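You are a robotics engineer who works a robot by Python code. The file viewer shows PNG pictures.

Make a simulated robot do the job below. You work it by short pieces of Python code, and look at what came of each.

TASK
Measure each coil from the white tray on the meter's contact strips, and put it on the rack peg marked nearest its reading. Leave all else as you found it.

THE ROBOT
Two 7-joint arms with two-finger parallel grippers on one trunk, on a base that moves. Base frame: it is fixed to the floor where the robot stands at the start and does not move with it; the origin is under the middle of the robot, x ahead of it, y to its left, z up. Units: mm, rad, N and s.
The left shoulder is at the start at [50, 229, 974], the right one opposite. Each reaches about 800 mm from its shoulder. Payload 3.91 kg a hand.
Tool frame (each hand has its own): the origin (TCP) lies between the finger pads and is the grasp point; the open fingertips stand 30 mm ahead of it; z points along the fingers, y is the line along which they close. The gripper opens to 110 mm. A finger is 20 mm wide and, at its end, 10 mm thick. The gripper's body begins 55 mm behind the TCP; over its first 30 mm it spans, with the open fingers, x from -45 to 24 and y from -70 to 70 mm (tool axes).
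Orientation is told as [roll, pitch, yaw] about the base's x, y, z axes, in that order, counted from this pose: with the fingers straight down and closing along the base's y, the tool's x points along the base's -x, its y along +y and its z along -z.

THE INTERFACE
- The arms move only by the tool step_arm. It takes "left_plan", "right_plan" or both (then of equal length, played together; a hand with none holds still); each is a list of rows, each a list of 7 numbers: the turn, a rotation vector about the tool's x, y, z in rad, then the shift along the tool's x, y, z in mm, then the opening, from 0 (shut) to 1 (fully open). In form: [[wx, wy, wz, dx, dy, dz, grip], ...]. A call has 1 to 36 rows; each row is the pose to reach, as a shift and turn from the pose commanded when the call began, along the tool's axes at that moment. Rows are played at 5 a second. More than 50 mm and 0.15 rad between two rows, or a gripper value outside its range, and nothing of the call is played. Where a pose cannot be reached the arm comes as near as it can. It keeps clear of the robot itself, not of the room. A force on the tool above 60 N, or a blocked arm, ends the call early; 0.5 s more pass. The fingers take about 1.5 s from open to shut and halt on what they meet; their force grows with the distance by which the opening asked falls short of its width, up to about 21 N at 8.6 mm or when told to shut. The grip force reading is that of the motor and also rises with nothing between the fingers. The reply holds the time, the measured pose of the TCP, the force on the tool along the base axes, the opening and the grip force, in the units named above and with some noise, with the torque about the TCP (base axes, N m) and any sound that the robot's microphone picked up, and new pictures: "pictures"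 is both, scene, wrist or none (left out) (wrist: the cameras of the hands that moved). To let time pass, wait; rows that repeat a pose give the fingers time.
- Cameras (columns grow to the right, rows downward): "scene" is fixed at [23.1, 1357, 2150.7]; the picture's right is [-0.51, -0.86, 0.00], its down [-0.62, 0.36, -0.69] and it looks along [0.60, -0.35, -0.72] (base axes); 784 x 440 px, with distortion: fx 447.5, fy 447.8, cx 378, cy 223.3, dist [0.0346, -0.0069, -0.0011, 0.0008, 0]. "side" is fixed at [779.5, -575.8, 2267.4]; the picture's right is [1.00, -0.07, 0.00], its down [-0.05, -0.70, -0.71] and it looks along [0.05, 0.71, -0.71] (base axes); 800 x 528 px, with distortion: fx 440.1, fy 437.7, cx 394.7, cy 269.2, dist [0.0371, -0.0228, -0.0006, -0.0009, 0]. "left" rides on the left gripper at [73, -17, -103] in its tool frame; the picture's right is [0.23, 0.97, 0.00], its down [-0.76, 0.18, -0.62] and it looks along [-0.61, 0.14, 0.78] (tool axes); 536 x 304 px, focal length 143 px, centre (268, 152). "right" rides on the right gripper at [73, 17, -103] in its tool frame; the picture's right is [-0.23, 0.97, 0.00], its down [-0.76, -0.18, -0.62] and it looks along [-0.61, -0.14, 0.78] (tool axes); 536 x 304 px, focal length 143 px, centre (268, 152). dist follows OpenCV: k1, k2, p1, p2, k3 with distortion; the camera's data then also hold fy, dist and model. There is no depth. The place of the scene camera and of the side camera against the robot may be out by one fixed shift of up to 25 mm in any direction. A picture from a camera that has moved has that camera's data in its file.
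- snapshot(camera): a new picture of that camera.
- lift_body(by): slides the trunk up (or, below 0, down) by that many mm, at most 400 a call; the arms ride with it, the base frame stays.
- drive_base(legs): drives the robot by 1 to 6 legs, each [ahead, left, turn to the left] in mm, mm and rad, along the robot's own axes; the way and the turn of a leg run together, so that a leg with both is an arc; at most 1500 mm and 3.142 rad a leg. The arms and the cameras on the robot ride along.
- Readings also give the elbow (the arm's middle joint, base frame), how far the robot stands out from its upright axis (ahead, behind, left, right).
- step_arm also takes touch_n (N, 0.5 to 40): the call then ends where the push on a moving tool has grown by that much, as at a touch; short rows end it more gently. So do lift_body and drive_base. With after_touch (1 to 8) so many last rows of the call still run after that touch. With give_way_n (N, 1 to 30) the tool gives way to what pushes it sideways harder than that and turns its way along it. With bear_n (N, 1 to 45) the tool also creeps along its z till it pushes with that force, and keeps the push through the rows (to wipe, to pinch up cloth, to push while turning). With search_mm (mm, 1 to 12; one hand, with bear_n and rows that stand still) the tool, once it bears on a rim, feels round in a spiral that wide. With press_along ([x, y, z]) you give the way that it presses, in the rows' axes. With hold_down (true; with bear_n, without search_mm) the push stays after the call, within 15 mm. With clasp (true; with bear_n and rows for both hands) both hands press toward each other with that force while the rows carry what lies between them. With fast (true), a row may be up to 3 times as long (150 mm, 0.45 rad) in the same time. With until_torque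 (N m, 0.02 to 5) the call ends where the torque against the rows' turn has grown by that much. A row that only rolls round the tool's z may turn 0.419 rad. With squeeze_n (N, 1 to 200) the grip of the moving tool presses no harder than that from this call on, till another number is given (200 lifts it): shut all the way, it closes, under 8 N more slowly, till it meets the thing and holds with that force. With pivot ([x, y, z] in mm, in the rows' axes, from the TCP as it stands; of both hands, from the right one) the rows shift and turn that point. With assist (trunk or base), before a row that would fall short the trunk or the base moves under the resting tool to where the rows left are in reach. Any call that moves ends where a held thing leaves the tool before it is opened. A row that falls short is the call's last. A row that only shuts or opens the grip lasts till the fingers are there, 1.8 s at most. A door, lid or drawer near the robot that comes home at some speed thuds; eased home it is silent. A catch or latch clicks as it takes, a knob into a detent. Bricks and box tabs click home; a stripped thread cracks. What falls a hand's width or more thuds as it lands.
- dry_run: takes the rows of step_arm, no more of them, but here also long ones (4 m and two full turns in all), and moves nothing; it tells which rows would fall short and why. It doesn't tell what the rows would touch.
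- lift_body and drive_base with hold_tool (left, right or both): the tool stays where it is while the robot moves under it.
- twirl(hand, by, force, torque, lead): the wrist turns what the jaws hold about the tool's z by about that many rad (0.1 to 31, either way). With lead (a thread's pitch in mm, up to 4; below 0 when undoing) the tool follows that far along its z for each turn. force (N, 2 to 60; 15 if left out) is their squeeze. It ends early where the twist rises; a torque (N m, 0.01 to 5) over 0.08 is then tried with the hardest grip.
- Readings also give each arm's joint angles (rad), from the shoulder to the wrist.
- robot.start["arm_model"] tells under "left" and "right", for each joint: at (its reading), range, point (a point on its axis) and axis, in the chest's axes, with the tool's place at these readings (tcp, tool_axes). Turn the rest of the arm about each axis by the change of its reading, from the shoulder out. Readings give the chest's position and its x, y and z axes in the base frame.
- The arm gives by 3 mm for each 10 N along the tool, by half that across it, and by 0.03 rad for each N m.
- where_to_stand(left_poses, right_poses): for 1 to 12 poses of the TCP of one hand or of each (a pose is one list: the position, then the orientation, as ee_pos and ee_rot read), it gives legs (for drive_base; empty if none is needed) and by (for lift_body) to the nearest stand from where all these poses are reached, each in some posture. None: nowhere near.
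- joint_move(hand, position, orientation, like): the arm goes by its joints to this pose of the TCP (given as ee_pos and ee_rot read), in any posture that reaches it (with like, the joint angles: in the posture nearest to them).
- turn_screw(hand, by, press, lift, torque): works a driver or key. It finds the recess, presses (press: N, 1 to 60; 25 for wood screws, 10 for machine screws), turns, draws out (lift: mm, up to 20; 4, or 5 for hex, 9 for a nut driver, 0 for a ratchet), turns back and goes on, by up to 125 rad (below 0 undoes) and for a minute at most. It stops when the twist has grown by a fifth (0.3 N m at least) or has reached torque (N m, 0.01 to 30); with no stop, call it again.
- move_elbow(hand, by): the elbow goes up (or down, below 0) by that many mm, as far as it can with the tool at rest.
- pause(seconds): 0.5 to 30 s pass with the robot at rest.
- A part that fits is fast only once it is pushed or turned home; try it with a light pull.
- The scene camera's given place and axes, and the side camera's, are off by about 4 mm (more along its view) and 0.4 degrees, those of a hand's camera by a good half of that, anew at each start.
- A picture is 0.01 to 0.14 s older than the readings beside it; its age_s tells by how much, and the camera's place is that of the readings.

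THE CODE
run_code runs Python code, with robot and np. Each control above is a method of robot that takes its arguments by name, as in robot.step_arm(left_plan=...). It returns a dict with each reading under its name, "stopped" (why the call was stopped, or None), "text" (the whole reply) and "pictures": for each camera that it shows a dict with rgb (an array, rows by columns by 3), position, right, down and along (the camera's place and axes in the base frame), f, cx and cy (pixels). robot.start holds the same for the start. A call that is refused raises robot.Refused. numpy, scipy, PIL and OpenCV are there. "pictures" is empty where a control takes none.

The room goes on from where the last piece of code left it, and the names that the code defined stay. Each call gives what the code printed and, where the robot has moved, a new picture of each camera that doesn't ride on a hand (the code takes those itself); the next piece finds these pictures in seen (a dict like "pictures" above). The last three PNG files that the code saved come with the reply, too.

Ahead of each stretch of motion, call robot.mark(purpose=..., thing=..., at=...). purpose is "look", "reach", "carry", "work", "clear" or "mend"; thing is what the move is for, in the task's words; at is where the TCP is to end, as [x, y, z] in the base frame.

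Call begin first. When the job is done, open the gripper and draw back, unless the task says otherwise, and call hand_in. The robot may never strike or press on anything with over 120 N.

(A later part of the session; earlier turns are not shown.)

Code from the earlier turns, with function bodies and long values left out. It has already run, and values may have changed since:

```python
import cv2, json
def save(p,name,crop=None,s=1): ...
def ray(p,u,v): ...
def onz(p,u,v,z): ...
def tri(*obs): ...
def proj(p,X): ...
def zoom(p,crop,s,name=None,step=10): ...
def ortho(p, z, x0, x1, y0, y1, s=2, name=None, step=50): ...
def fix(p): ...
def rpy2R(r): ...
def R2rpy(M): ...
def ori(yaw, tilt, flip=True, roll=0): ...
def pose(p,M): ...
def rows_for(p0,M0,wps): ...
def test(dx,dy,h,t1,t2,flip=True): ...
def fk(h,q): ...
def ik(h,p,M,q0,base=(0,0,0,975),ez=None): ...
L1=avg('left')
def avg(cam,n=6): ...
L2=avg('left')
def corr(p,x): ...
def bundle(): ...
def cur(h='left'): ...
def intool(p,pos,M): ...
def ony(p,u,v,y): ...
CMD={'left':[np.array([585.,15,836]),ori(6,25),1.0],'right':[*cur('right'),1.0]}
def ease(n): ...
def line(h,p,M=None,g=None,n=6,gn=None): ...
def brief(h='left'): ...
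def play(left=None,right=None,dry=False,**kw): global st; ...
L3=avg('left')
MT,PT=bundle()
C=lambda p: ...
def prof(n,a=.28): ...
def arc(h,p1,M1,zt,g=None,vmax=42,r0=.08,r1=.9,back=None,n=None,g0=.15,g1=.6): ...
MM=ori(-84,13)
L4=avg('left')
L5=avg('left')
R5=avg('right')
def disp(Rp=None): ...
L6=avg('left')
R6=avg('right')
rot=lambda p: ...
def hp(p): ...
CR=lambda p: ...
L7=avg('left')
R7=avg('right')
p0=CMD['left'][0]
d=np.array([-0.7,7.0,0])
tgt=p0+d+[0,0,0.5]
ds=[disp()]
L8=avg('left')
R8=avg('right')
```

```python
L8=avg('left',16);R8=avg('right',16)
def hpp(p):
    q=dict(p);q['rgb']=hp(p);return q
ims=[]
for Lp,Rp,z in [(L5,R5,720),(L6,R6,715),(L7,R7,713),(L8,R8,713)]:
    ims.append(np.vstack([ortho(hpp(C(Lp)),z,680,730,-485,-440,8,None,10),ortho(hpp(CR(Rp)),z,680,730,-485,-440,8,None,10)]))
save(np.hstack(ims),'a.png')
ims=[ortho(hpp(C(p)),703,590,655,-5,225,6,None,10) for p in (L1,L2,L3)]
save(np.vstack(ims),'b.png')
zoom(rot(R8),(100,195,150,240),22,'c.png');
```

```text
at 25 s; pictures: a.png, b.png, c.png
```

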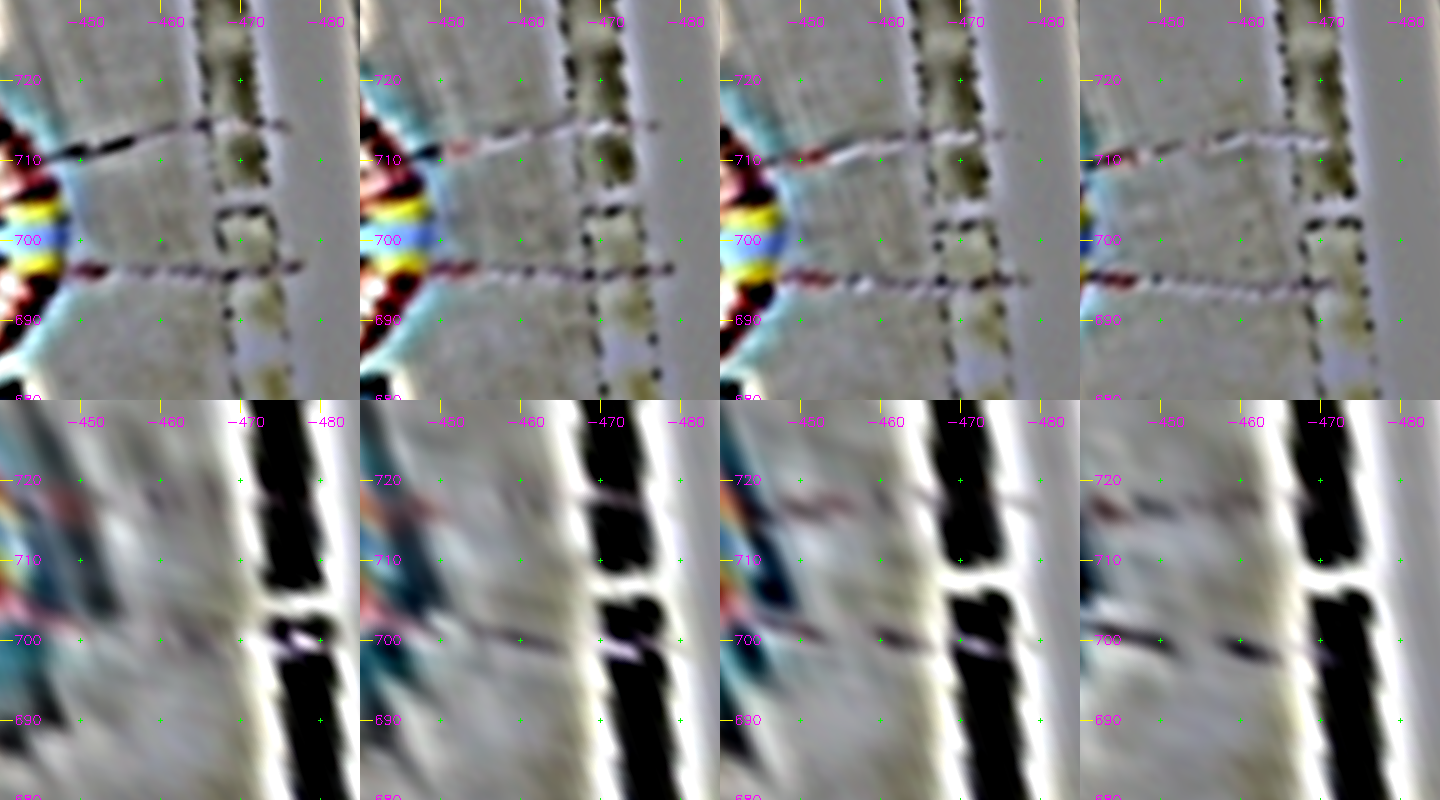

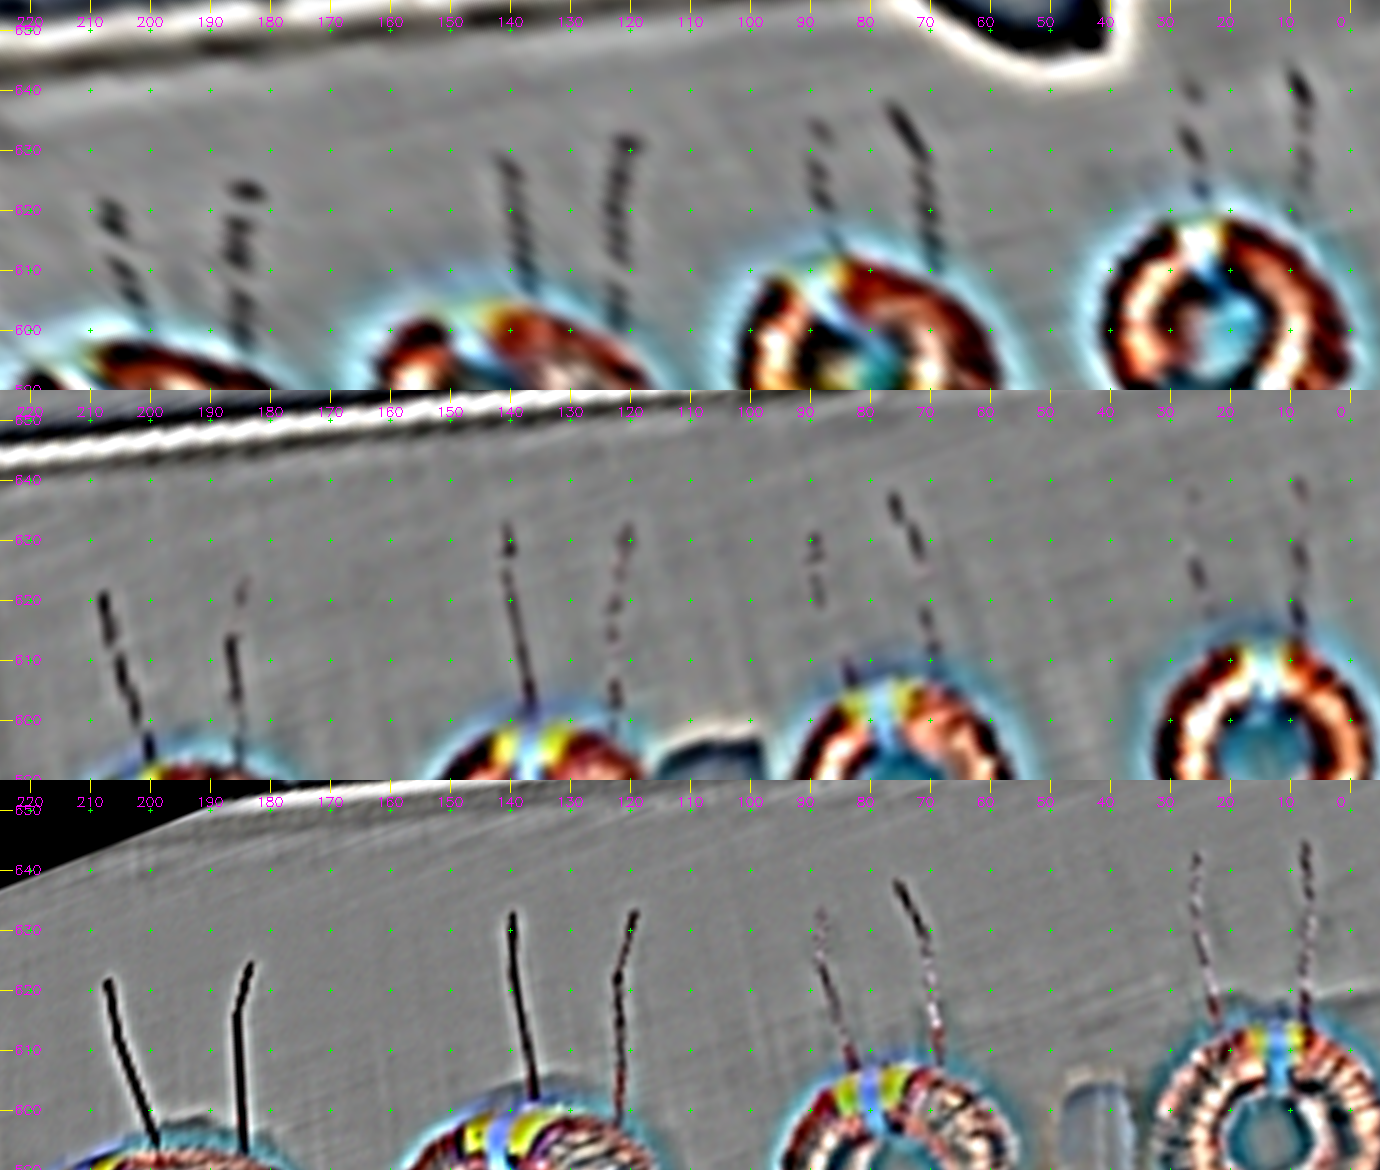

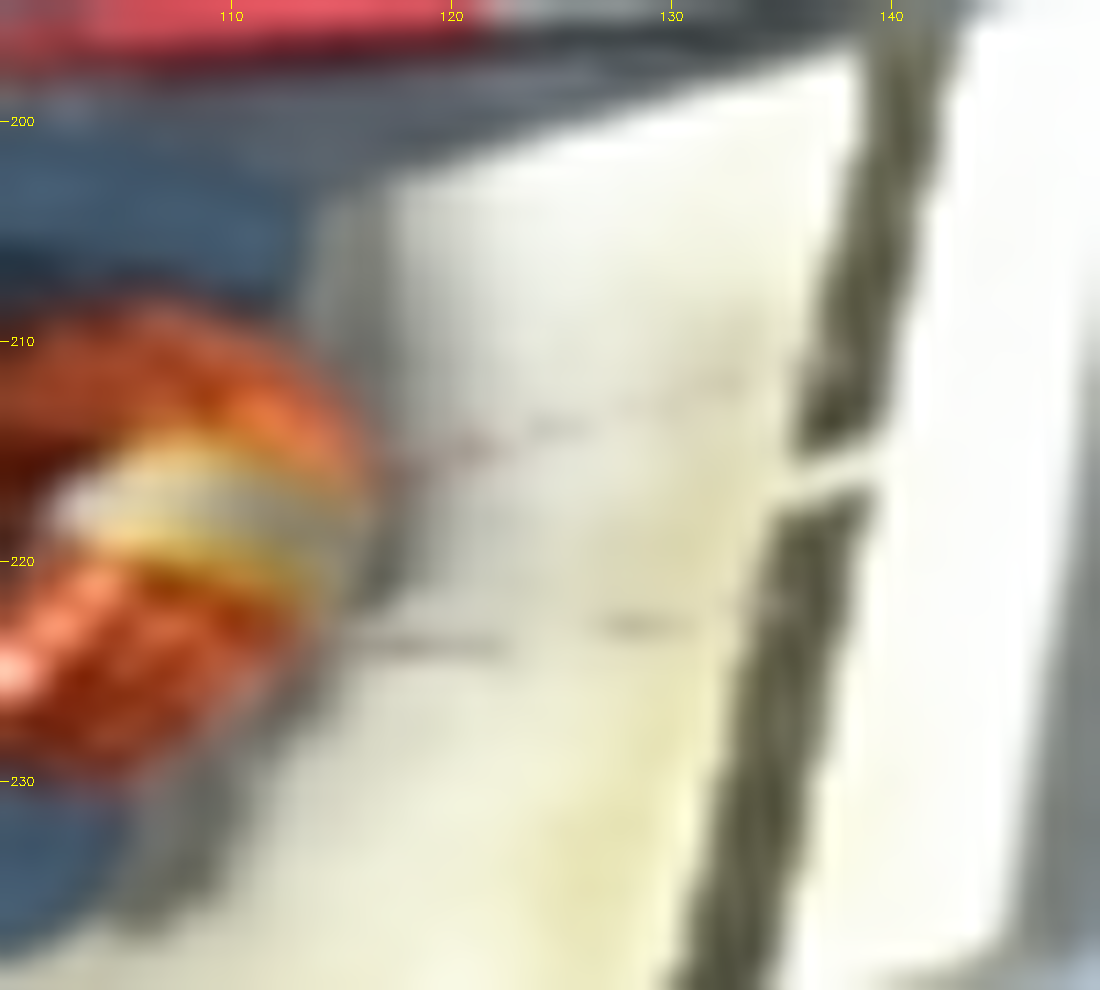

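```python
def about(piv,M1,d=(0,0,0)):
    p0,M0,_=CMD['left'];return np.array(piv)+M1@M0.T@(p0-np.array(piv))+d
M1=ori(-84,13,roll=4);tgt=about([712.5,-470,712],M1,(0,-0.7,-0.2));print(tgt)
robot.mark(purpose='work',thing="black-taped coil's lead tips on the meter's contact strips",at=[float(v) for v in tgt])
play(line('left',tgt,M1,n=4))
ds=[disp()]
st=robot.pause(seconds=1.0);brief();ds.append(disp())
save(np.vstack(ds),'a.png')
L9=avg('left');R9=avg('right')
zoom(rot(R9),(0,80,200,304),5,'b.png');save(np.hstack([zoom(L8,(245,75,300,152),12),zoom(L9,(245,75,300,152),12)]),'c.png')
```

```text
[ 701.714 -422.903  753.201]
t 26.1 pos [700.7, -422.8, 753.2] rot [-0.074, 0.228, 1.659] F [0.3, -0.3, 2.3] T [-0.13, 0.02, 0.01] gap 35.4 gf 21.0 stop None {"left joints allow a turn about the tool's z of": [2.443, -3.491], 'stops so far': 1}
t 27.1 pos [700.7, -422.8, 753.2] rot [-0.075, 0.226, 1.659] F [0.2, 1.1, 1.4] T [-0.12, 0.02, 0.03] gap 35.4 gf 21.0 stop None {'left_mean force': [0.37, 0.03, 1.65], 'right_mean force': [0.06, 0.11, 0.25], 'stops so far': 1}
at 27 s; pictures: scene, side, a.png, b.png, c.png
```

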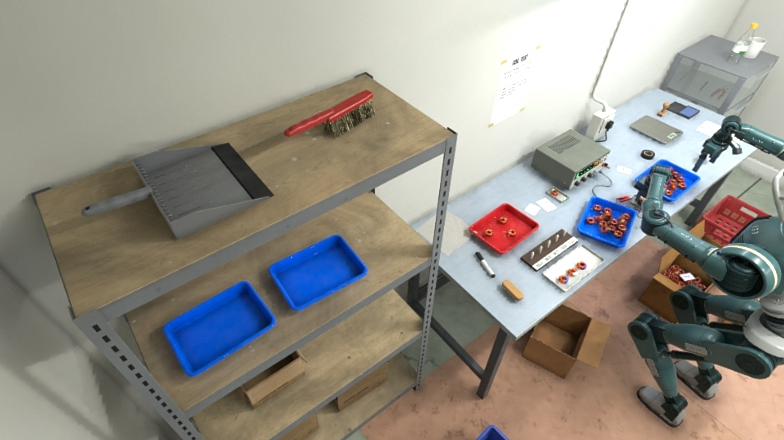

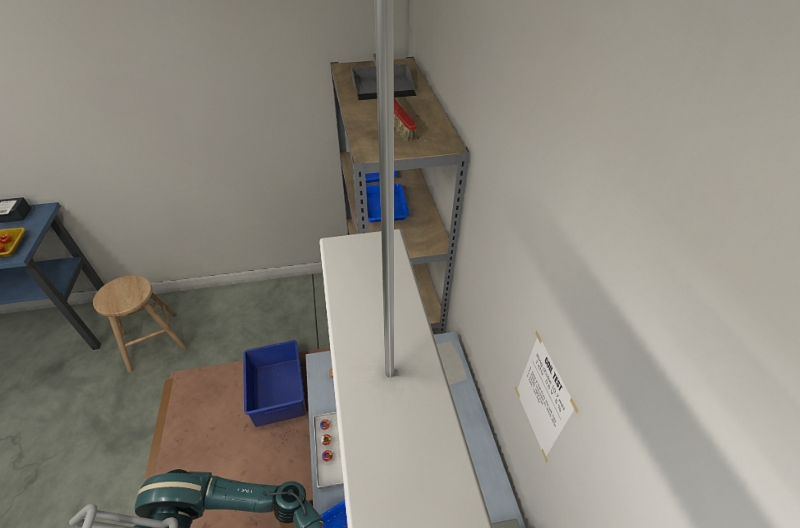

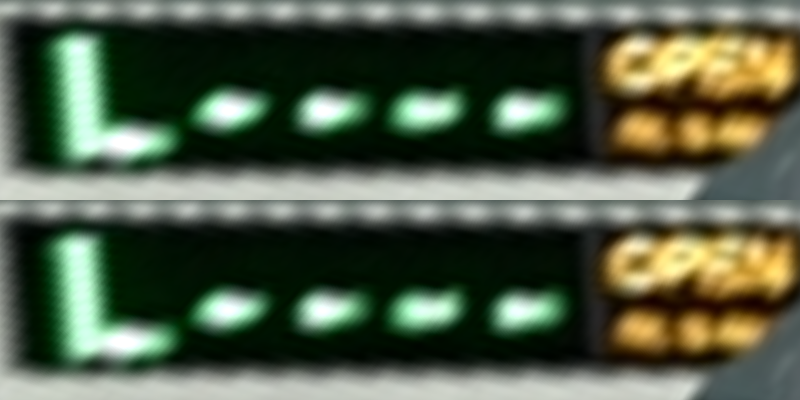

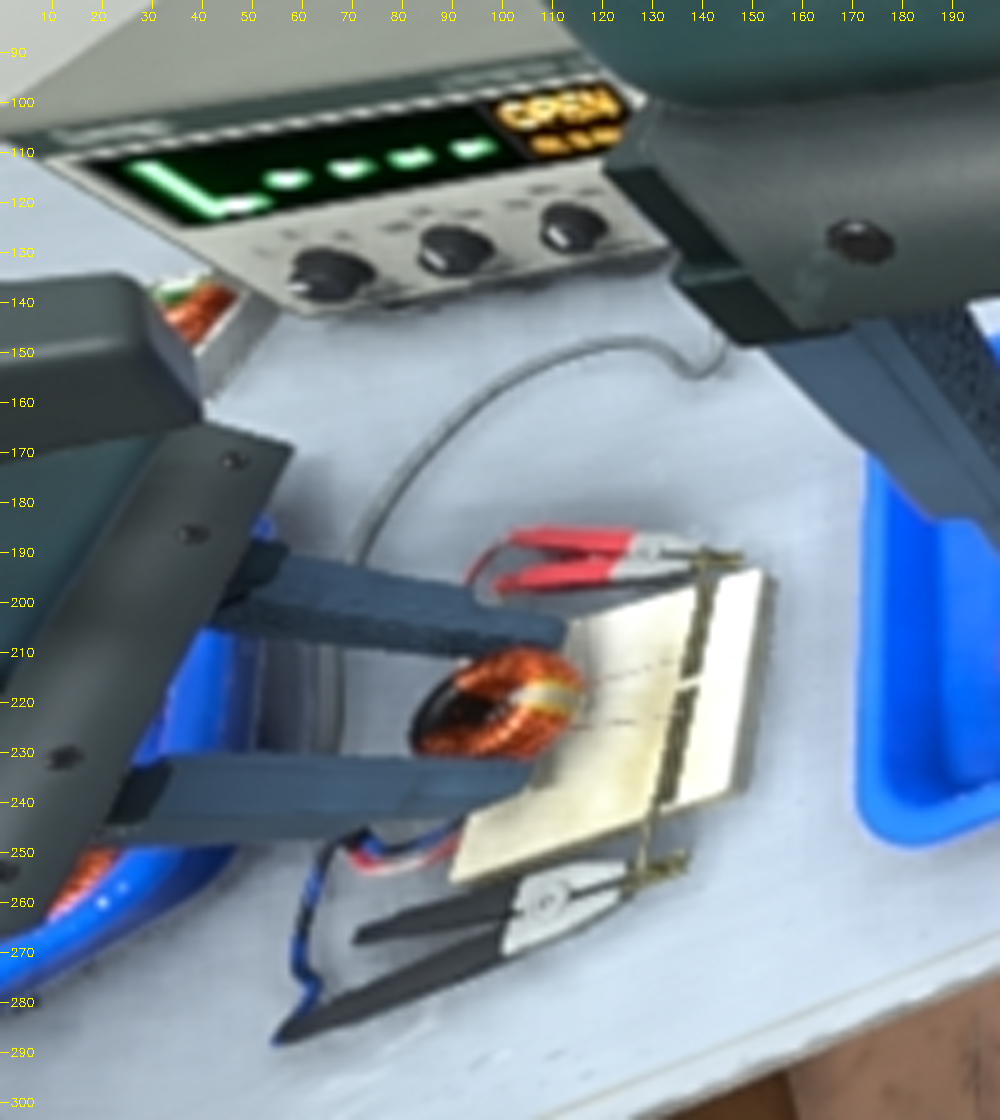

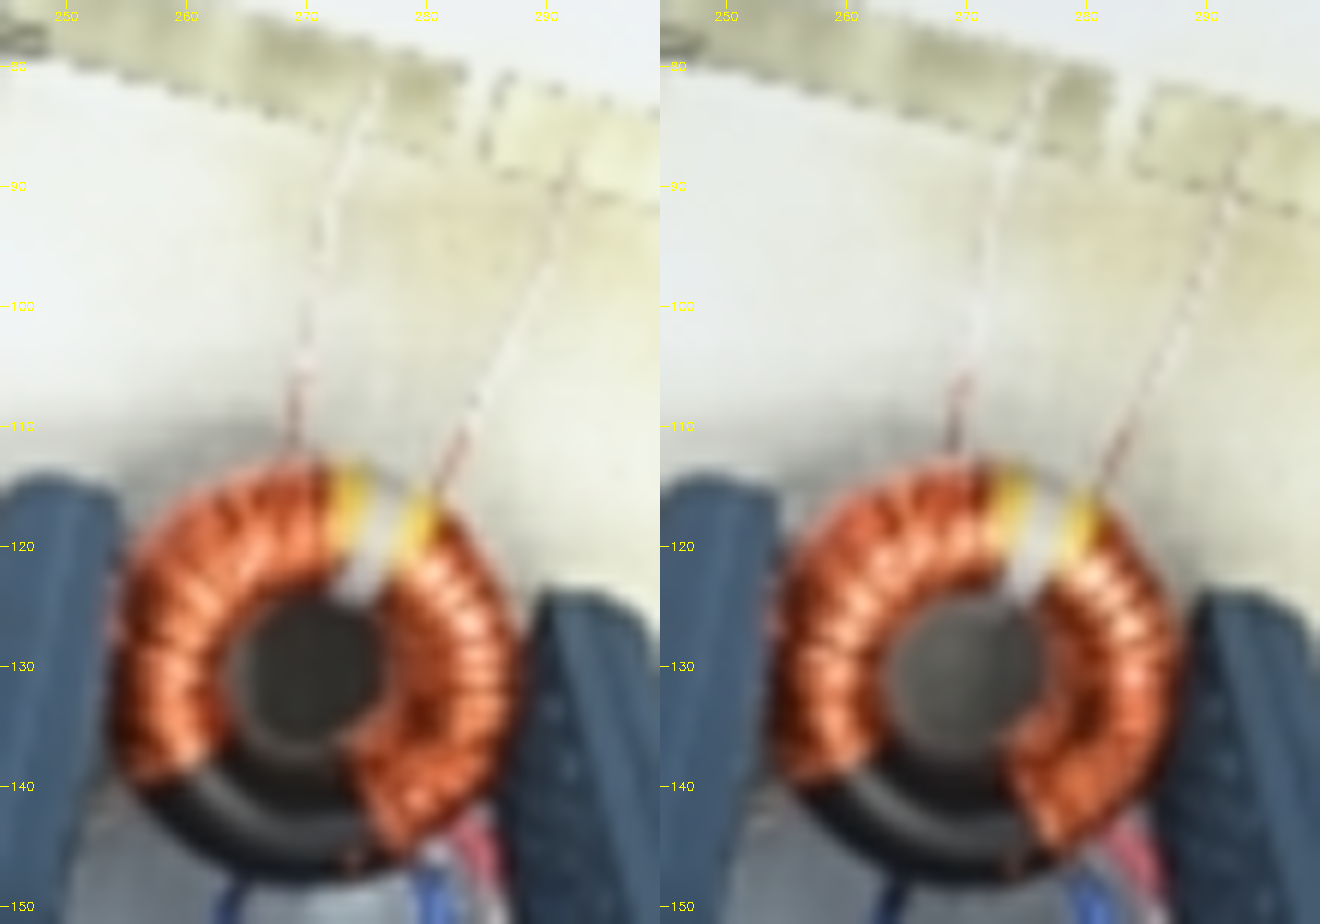

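```python
save(np.vstack([zoom(rot(p),(95,92,135,115),20) for p in (R5,R9)]),'a.png')
L9=avg('left',12)
im=zoom(L9,(0,40,120,280),5);save(np.rot90(im,-1).copy(),'b.png')
save(np.hstack([zoom(p,(245,100,300,152),9) for p in (L4,L6,L9)]),'c.png')
print(st['text'])
```

```text
clock: 27.1
left_ee_pos: [700.7, -422.8, 753.2]
left_ee_rot: [-0.075, 0.226, 1.659]
left_contact_force: [0.2, 1.1, 1.4]
left_mean force: [0.37, 0.03, 1.65]
left_torque: [-0.12, 0.02, 0.03]
left_finger_gap: 35.4
left_gripper_force: 21.0
left_joint angles: [1.391, -0.063, -1.384, 1.004, -1.799, 1.403, -0.442]
left_elbow: [512.8, -134.1, 925.9]
right_ee_pos: [659.3, -700.6, 881.4]
right_ee_rot: [0.003, 0.001, 0.0]
right_contact_force: [0.4, -0.3, 0.5]
right_mean force: [0.06, 0.11, 0.25]
right_torque: [0.0, 0.02, -0.01]
right_finger_gap: 109.9
right_gripper_force: 0.0
right_joint angles: [1.733, 1.035, -1.499, 1.47, -1.506, 1.789, -2.688]
right_elbow: [387.1, -810.9, 1003.1]
trunk travel left (down, up): [-194.0, 309.0]
robot x, y, heading: [162.8, -326.5, 0.006]
stands out: [592.0, 295.0, 295.0, 545.0]
chest position: [161.1, -328.3, 975.4]
chest axes: [[1.0, 0.0091, 0.0001], [-0.0091, 1.0, -0.0001], [-0.0001, 0.0001, 1.0]]
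stops so far: 1
at 27 s; pictures: a.png, b.png, c.png
```

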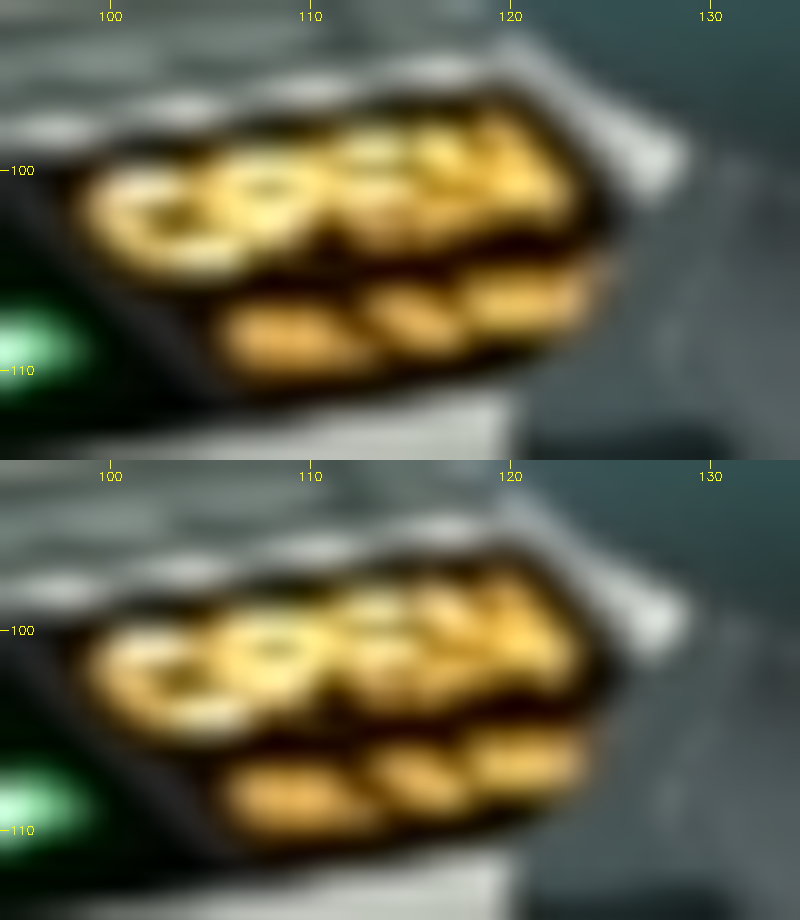

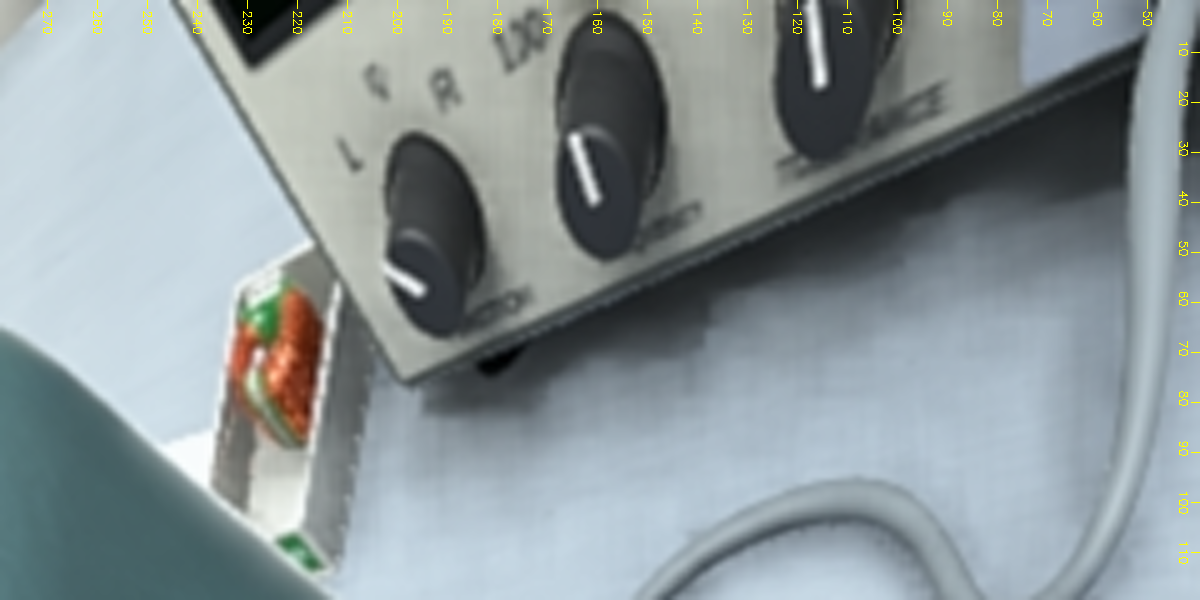

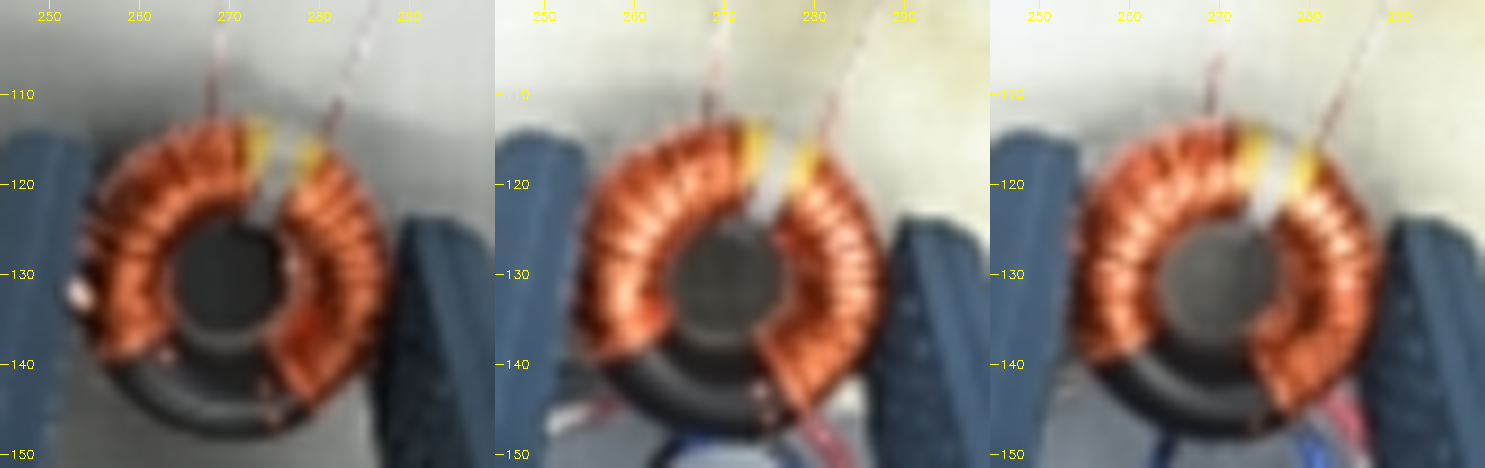

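```python
M1=ori(-84,13,roll=1.8);tgt=about([694.5,-472,711.5],M1,(0,0,-0.2));print(tgt)
robot.mark(purpose='work',thing="black-taped coil's lead tips on the meter's contact strips",at=[float(v) for v in tgt])
play(line('left',tgt,M1,n=3))
ds=[disp()]
st=robot.pause(seconds=1.0);brief();ds.append(disp())
st=robot.pause(seconds=1.0);brief();ds.append(disp())
save(np.vstack(ds),'a.png')
L10=avg('left');R10=avg('right')
zoom(rot(R10),(0,80,200,304),5,'b.png');save(np.hstack([zoom(L9,(245,75,300,152),12),zoom(L10,(245,75,300,152),12)]),'c.png')
```

```text
[ 703.297 -422.737  752.498]
t 28.0 pos [703.3, -422.9, 752.8] rot [-0.036, 0.231, 1.669] F [0.4, 0.1, 1.1] T [-0.1, 0.06, -0.02] gap 35.4 gf 21.0 stop None {"left joints allow a turn about the tool's z of": [2.443, -3.491], 'stops so far': 1}
t 29.0 pos [703.3, -422.9, 752.7] rot [-0.036, 0.231, 1.669] F [0.0, -0.2, 1.1] T [-0.08, 0.03, 0.01] gap 35.4 gf 20.6 stop None {'left_mean force': [0.05, -0.38, 1.44], 'right_mean force': [0.07, -0.2, 0.25], 'stops so far': 1}
t 30.0 pos [703.3, -422.8, 752.7] rot [-0.036, 0.23, 1.669] F [-0.4, -0.8, 0.7] T [-0.09, 0.01, -0.02] gap 35.4 gf 21.2 stop None {'left_mean force': [-0.25, -0.56, 1.27], 'right_mean force': [-0.28, -0.36, -0.03], 'stops so far': 1}
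at 30 s; pictures: scene, side, a.png, b.png, c.png
```

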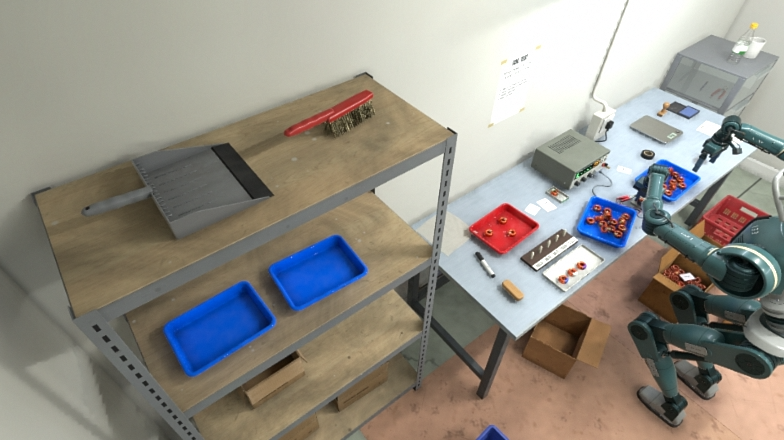

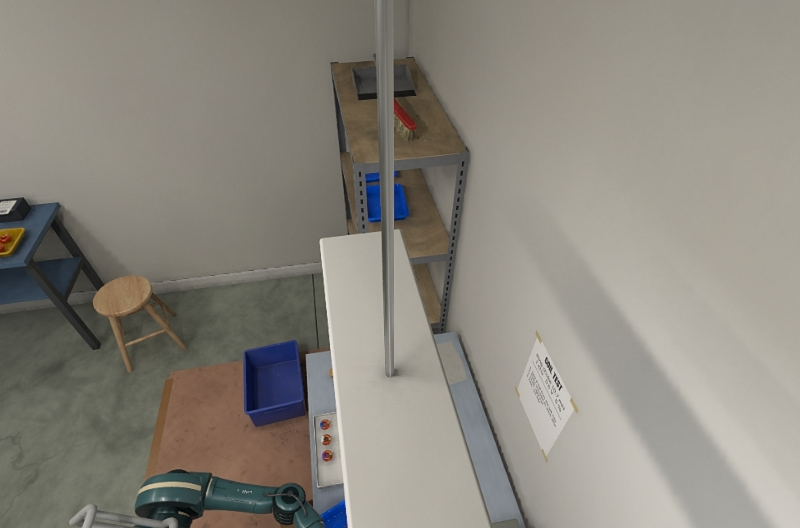

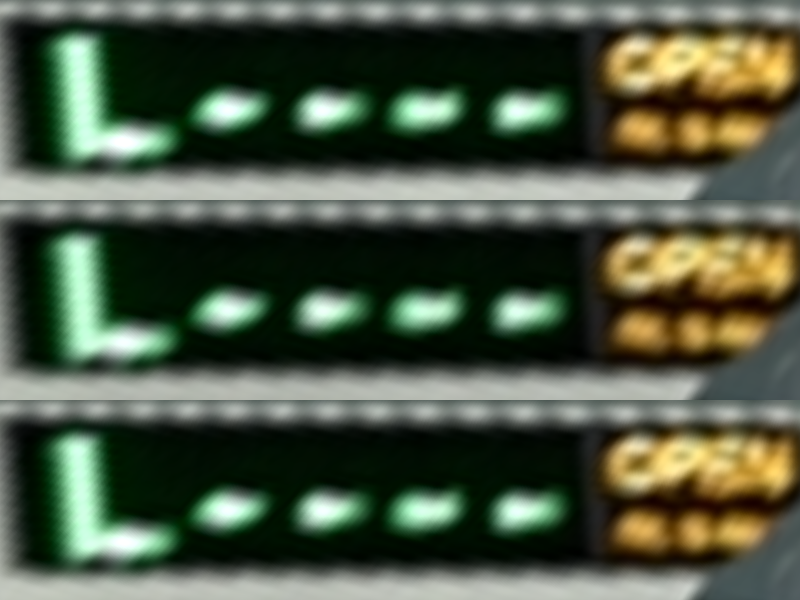

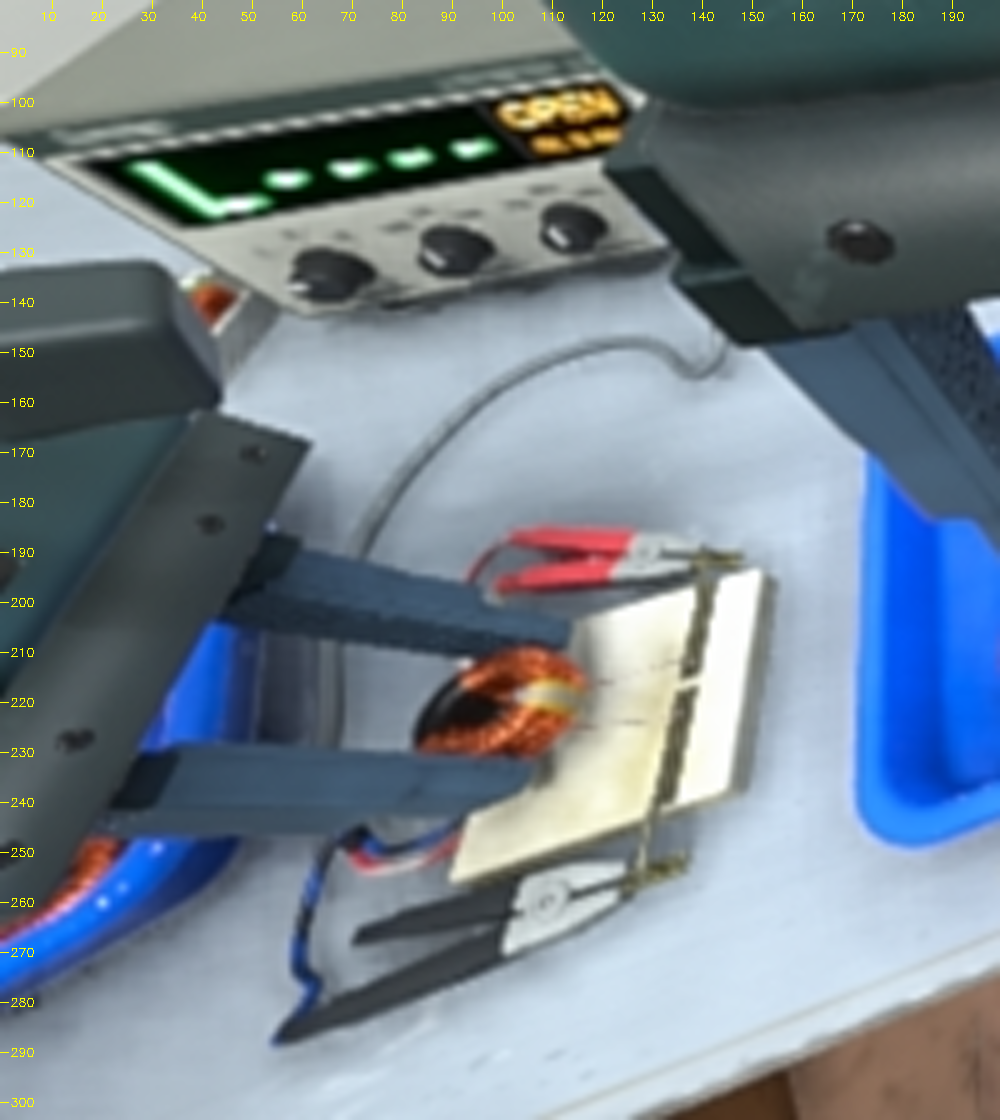

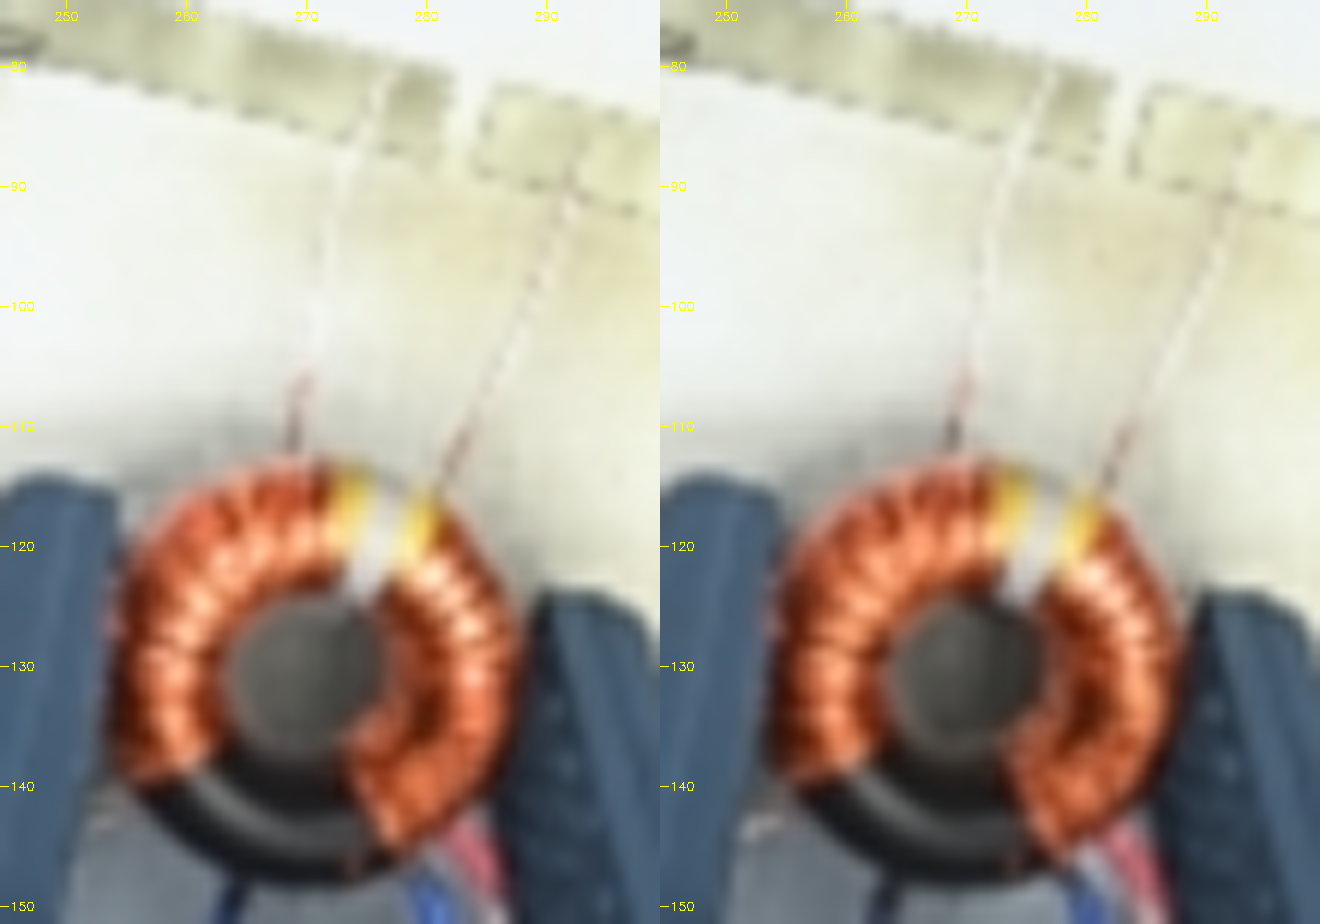

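```python
M1=ori(-84,13,roll=0.8);tgt=about([694.5,-472,711.5],M1,(0,0,-0.3));print(tgt)
robot.mark(purpose='work',thing="black-taped coil's lead tips on the meter's contact strips",at=[float(v) for v in tgt])
play(line('left',tgt,M1,n=2))
ds=[disp()]
st=robot.pause(seconds=0.8);brief();ds.append(disp())
save(np.vstack(ds),'a.png')
L11=avg('left');R11=avg('right')
zoom(rot(R11),(80,185,160,260),14,'b.png');save(np.hstack([zoom(L10,(245,75,300,152),12),zoom(L11,(245,75,300,152),12)]),'c.png')
```

```text
[ 704.006 -422.662  751.949]
t 30.5 pos [703.8, -422.5, 752.6] rot [-0.024, 0.226, 1.673] F [-0.2, -0.3, 1.5] T [-0.15, 0.02, 0.0] gap 35.4 gf 21.5 stop None {"left joints allow a turn about the tool's z of": [2.443, -3.491], 'stops so far': 1}
t 31.3 pos [703.8, -422.5, 752.5] rot [-0.024, 0.226, 1.673] F [0.2, 0.6, 2.4] T [-0.11, -0.03, 0.06] gap 35.4 gf 21.5 stop None {'left_mean force': [0.37, 0.5, 1.96], 'right_mean force': [0.24, -0.06, -0.07], 'stops so far': 1}
at 31 s; pictures: scene, side, a.png, b.png, c.png
```

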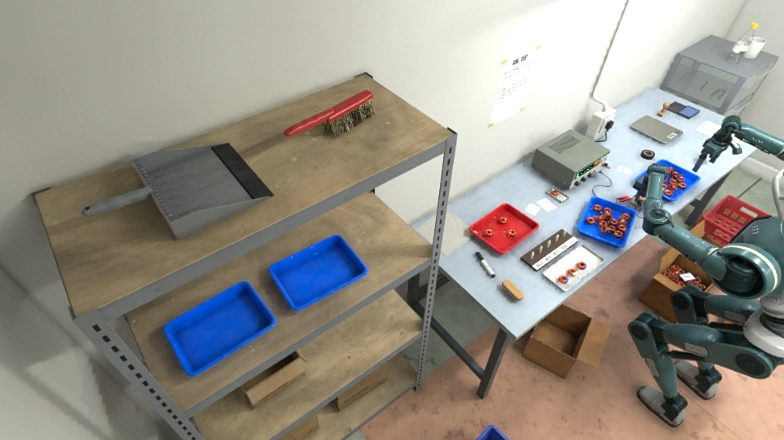

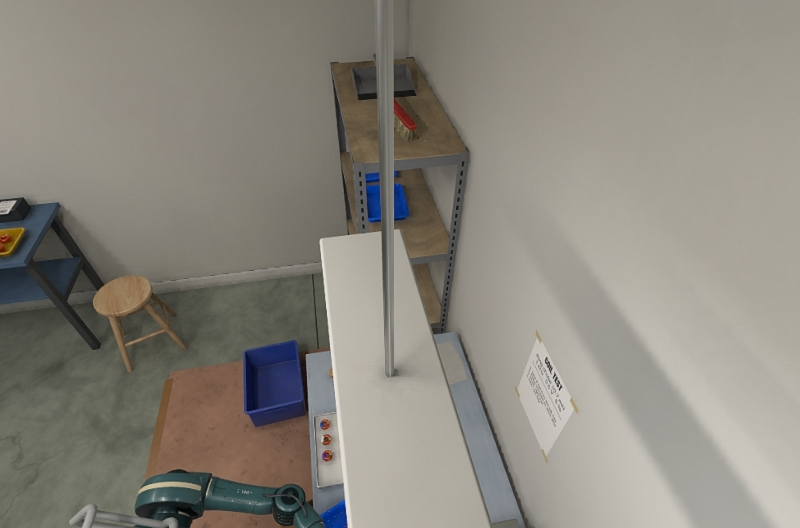

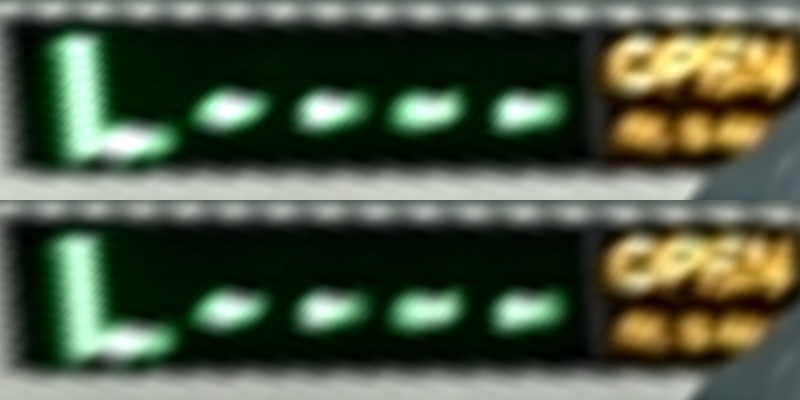

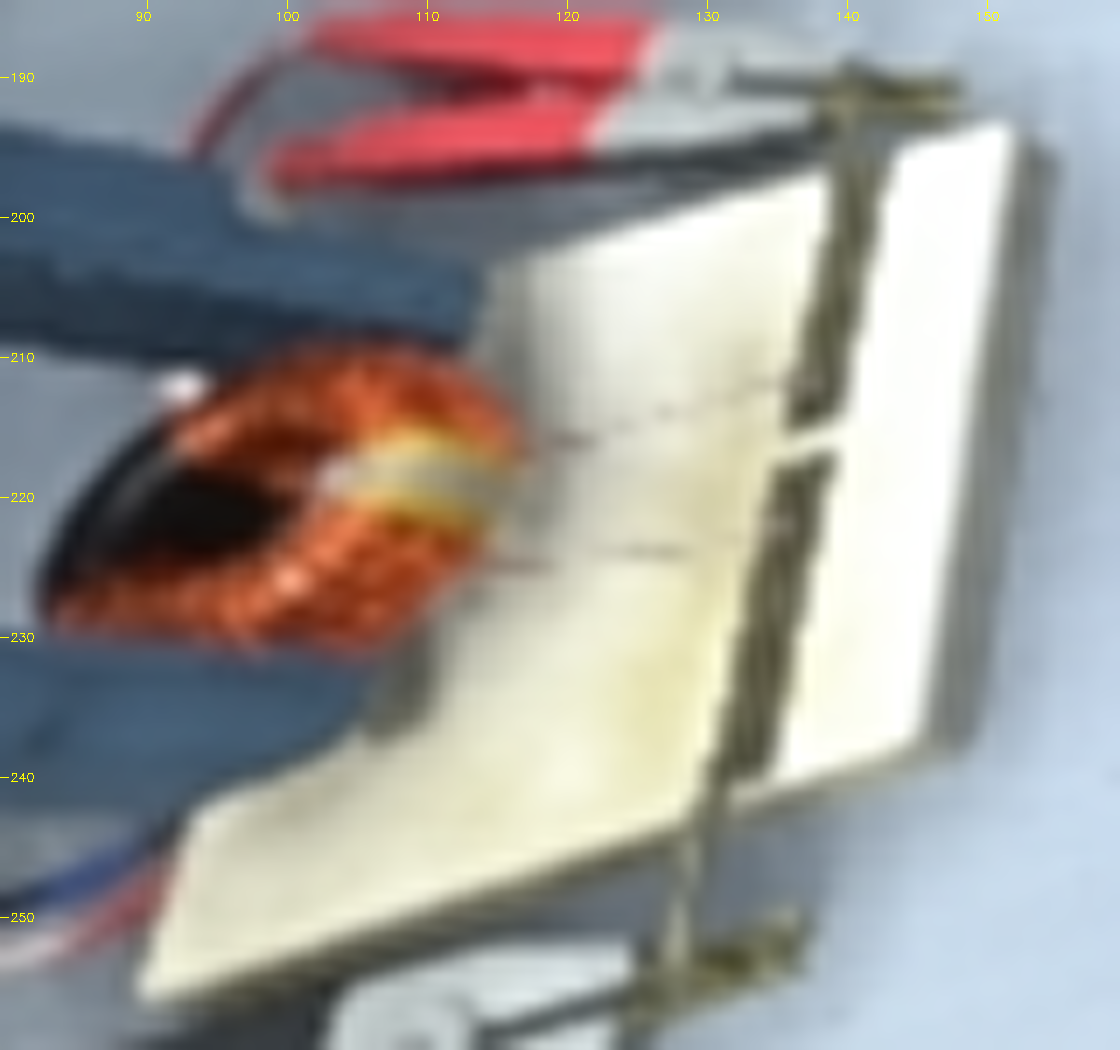

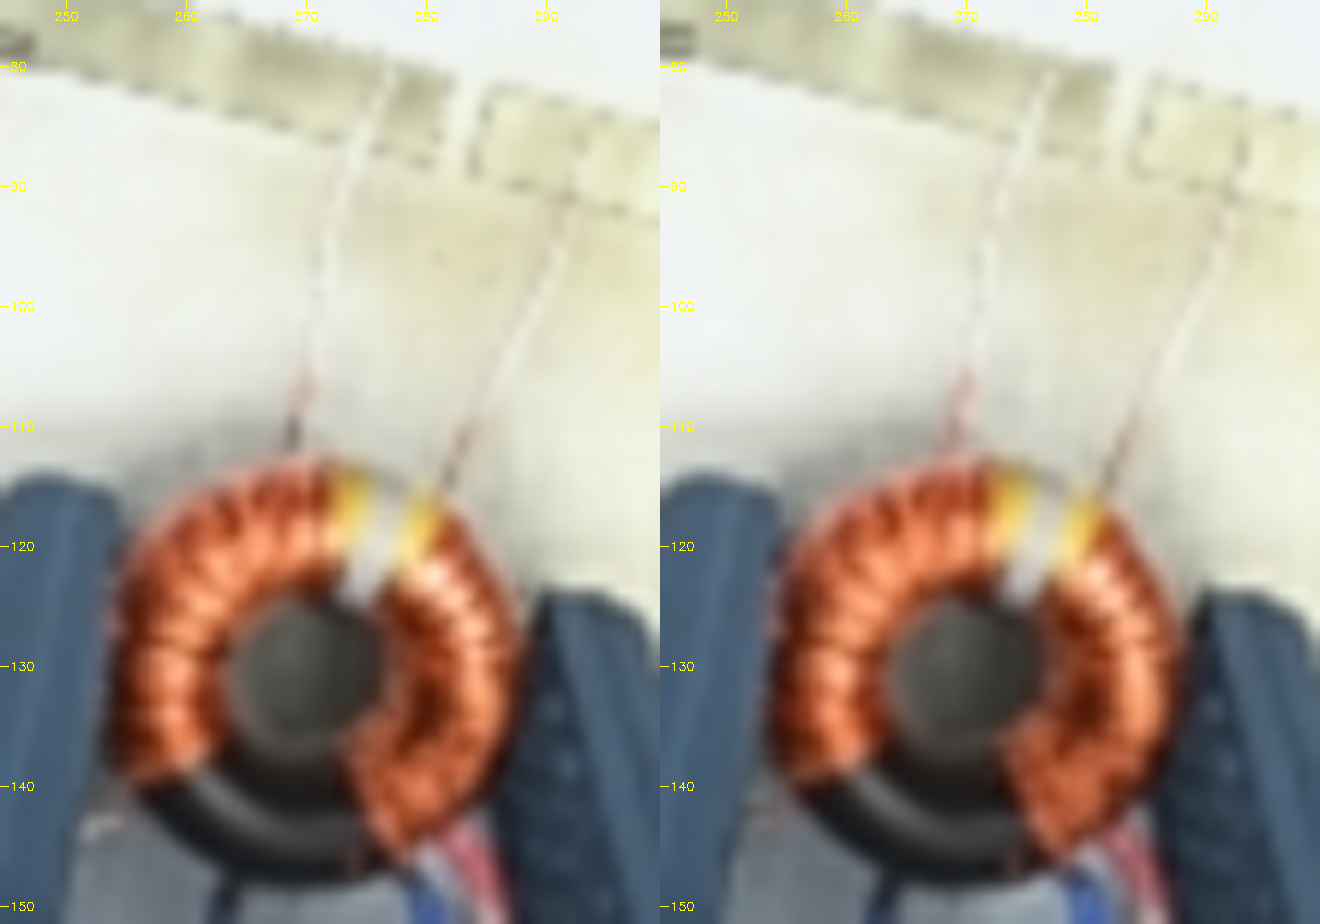

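```python
L11=avg('left',30);R11=avg('right',30)
def hp2(p,k=6,s=1.5):
    a=p['rgb'].astype(np.float32);m=cv2.medianBlur(p['rgb'],5).astype(np.float32)
    q=dict(p);q['rgb']=np.clip(128+k*(a-m),0,255).astype(np.uint8);return q
zoom(rot(hp2(R11)),(108,202,146,232),34,'a.png',2)
zoom(hp2(L11),(260,75,300,120),26,'b.png',2)
zoom(L11,(225,45,335,140),11,'c.png',5);
```

```text
at 31 s; pictures: a.png, b.png, c.png
```

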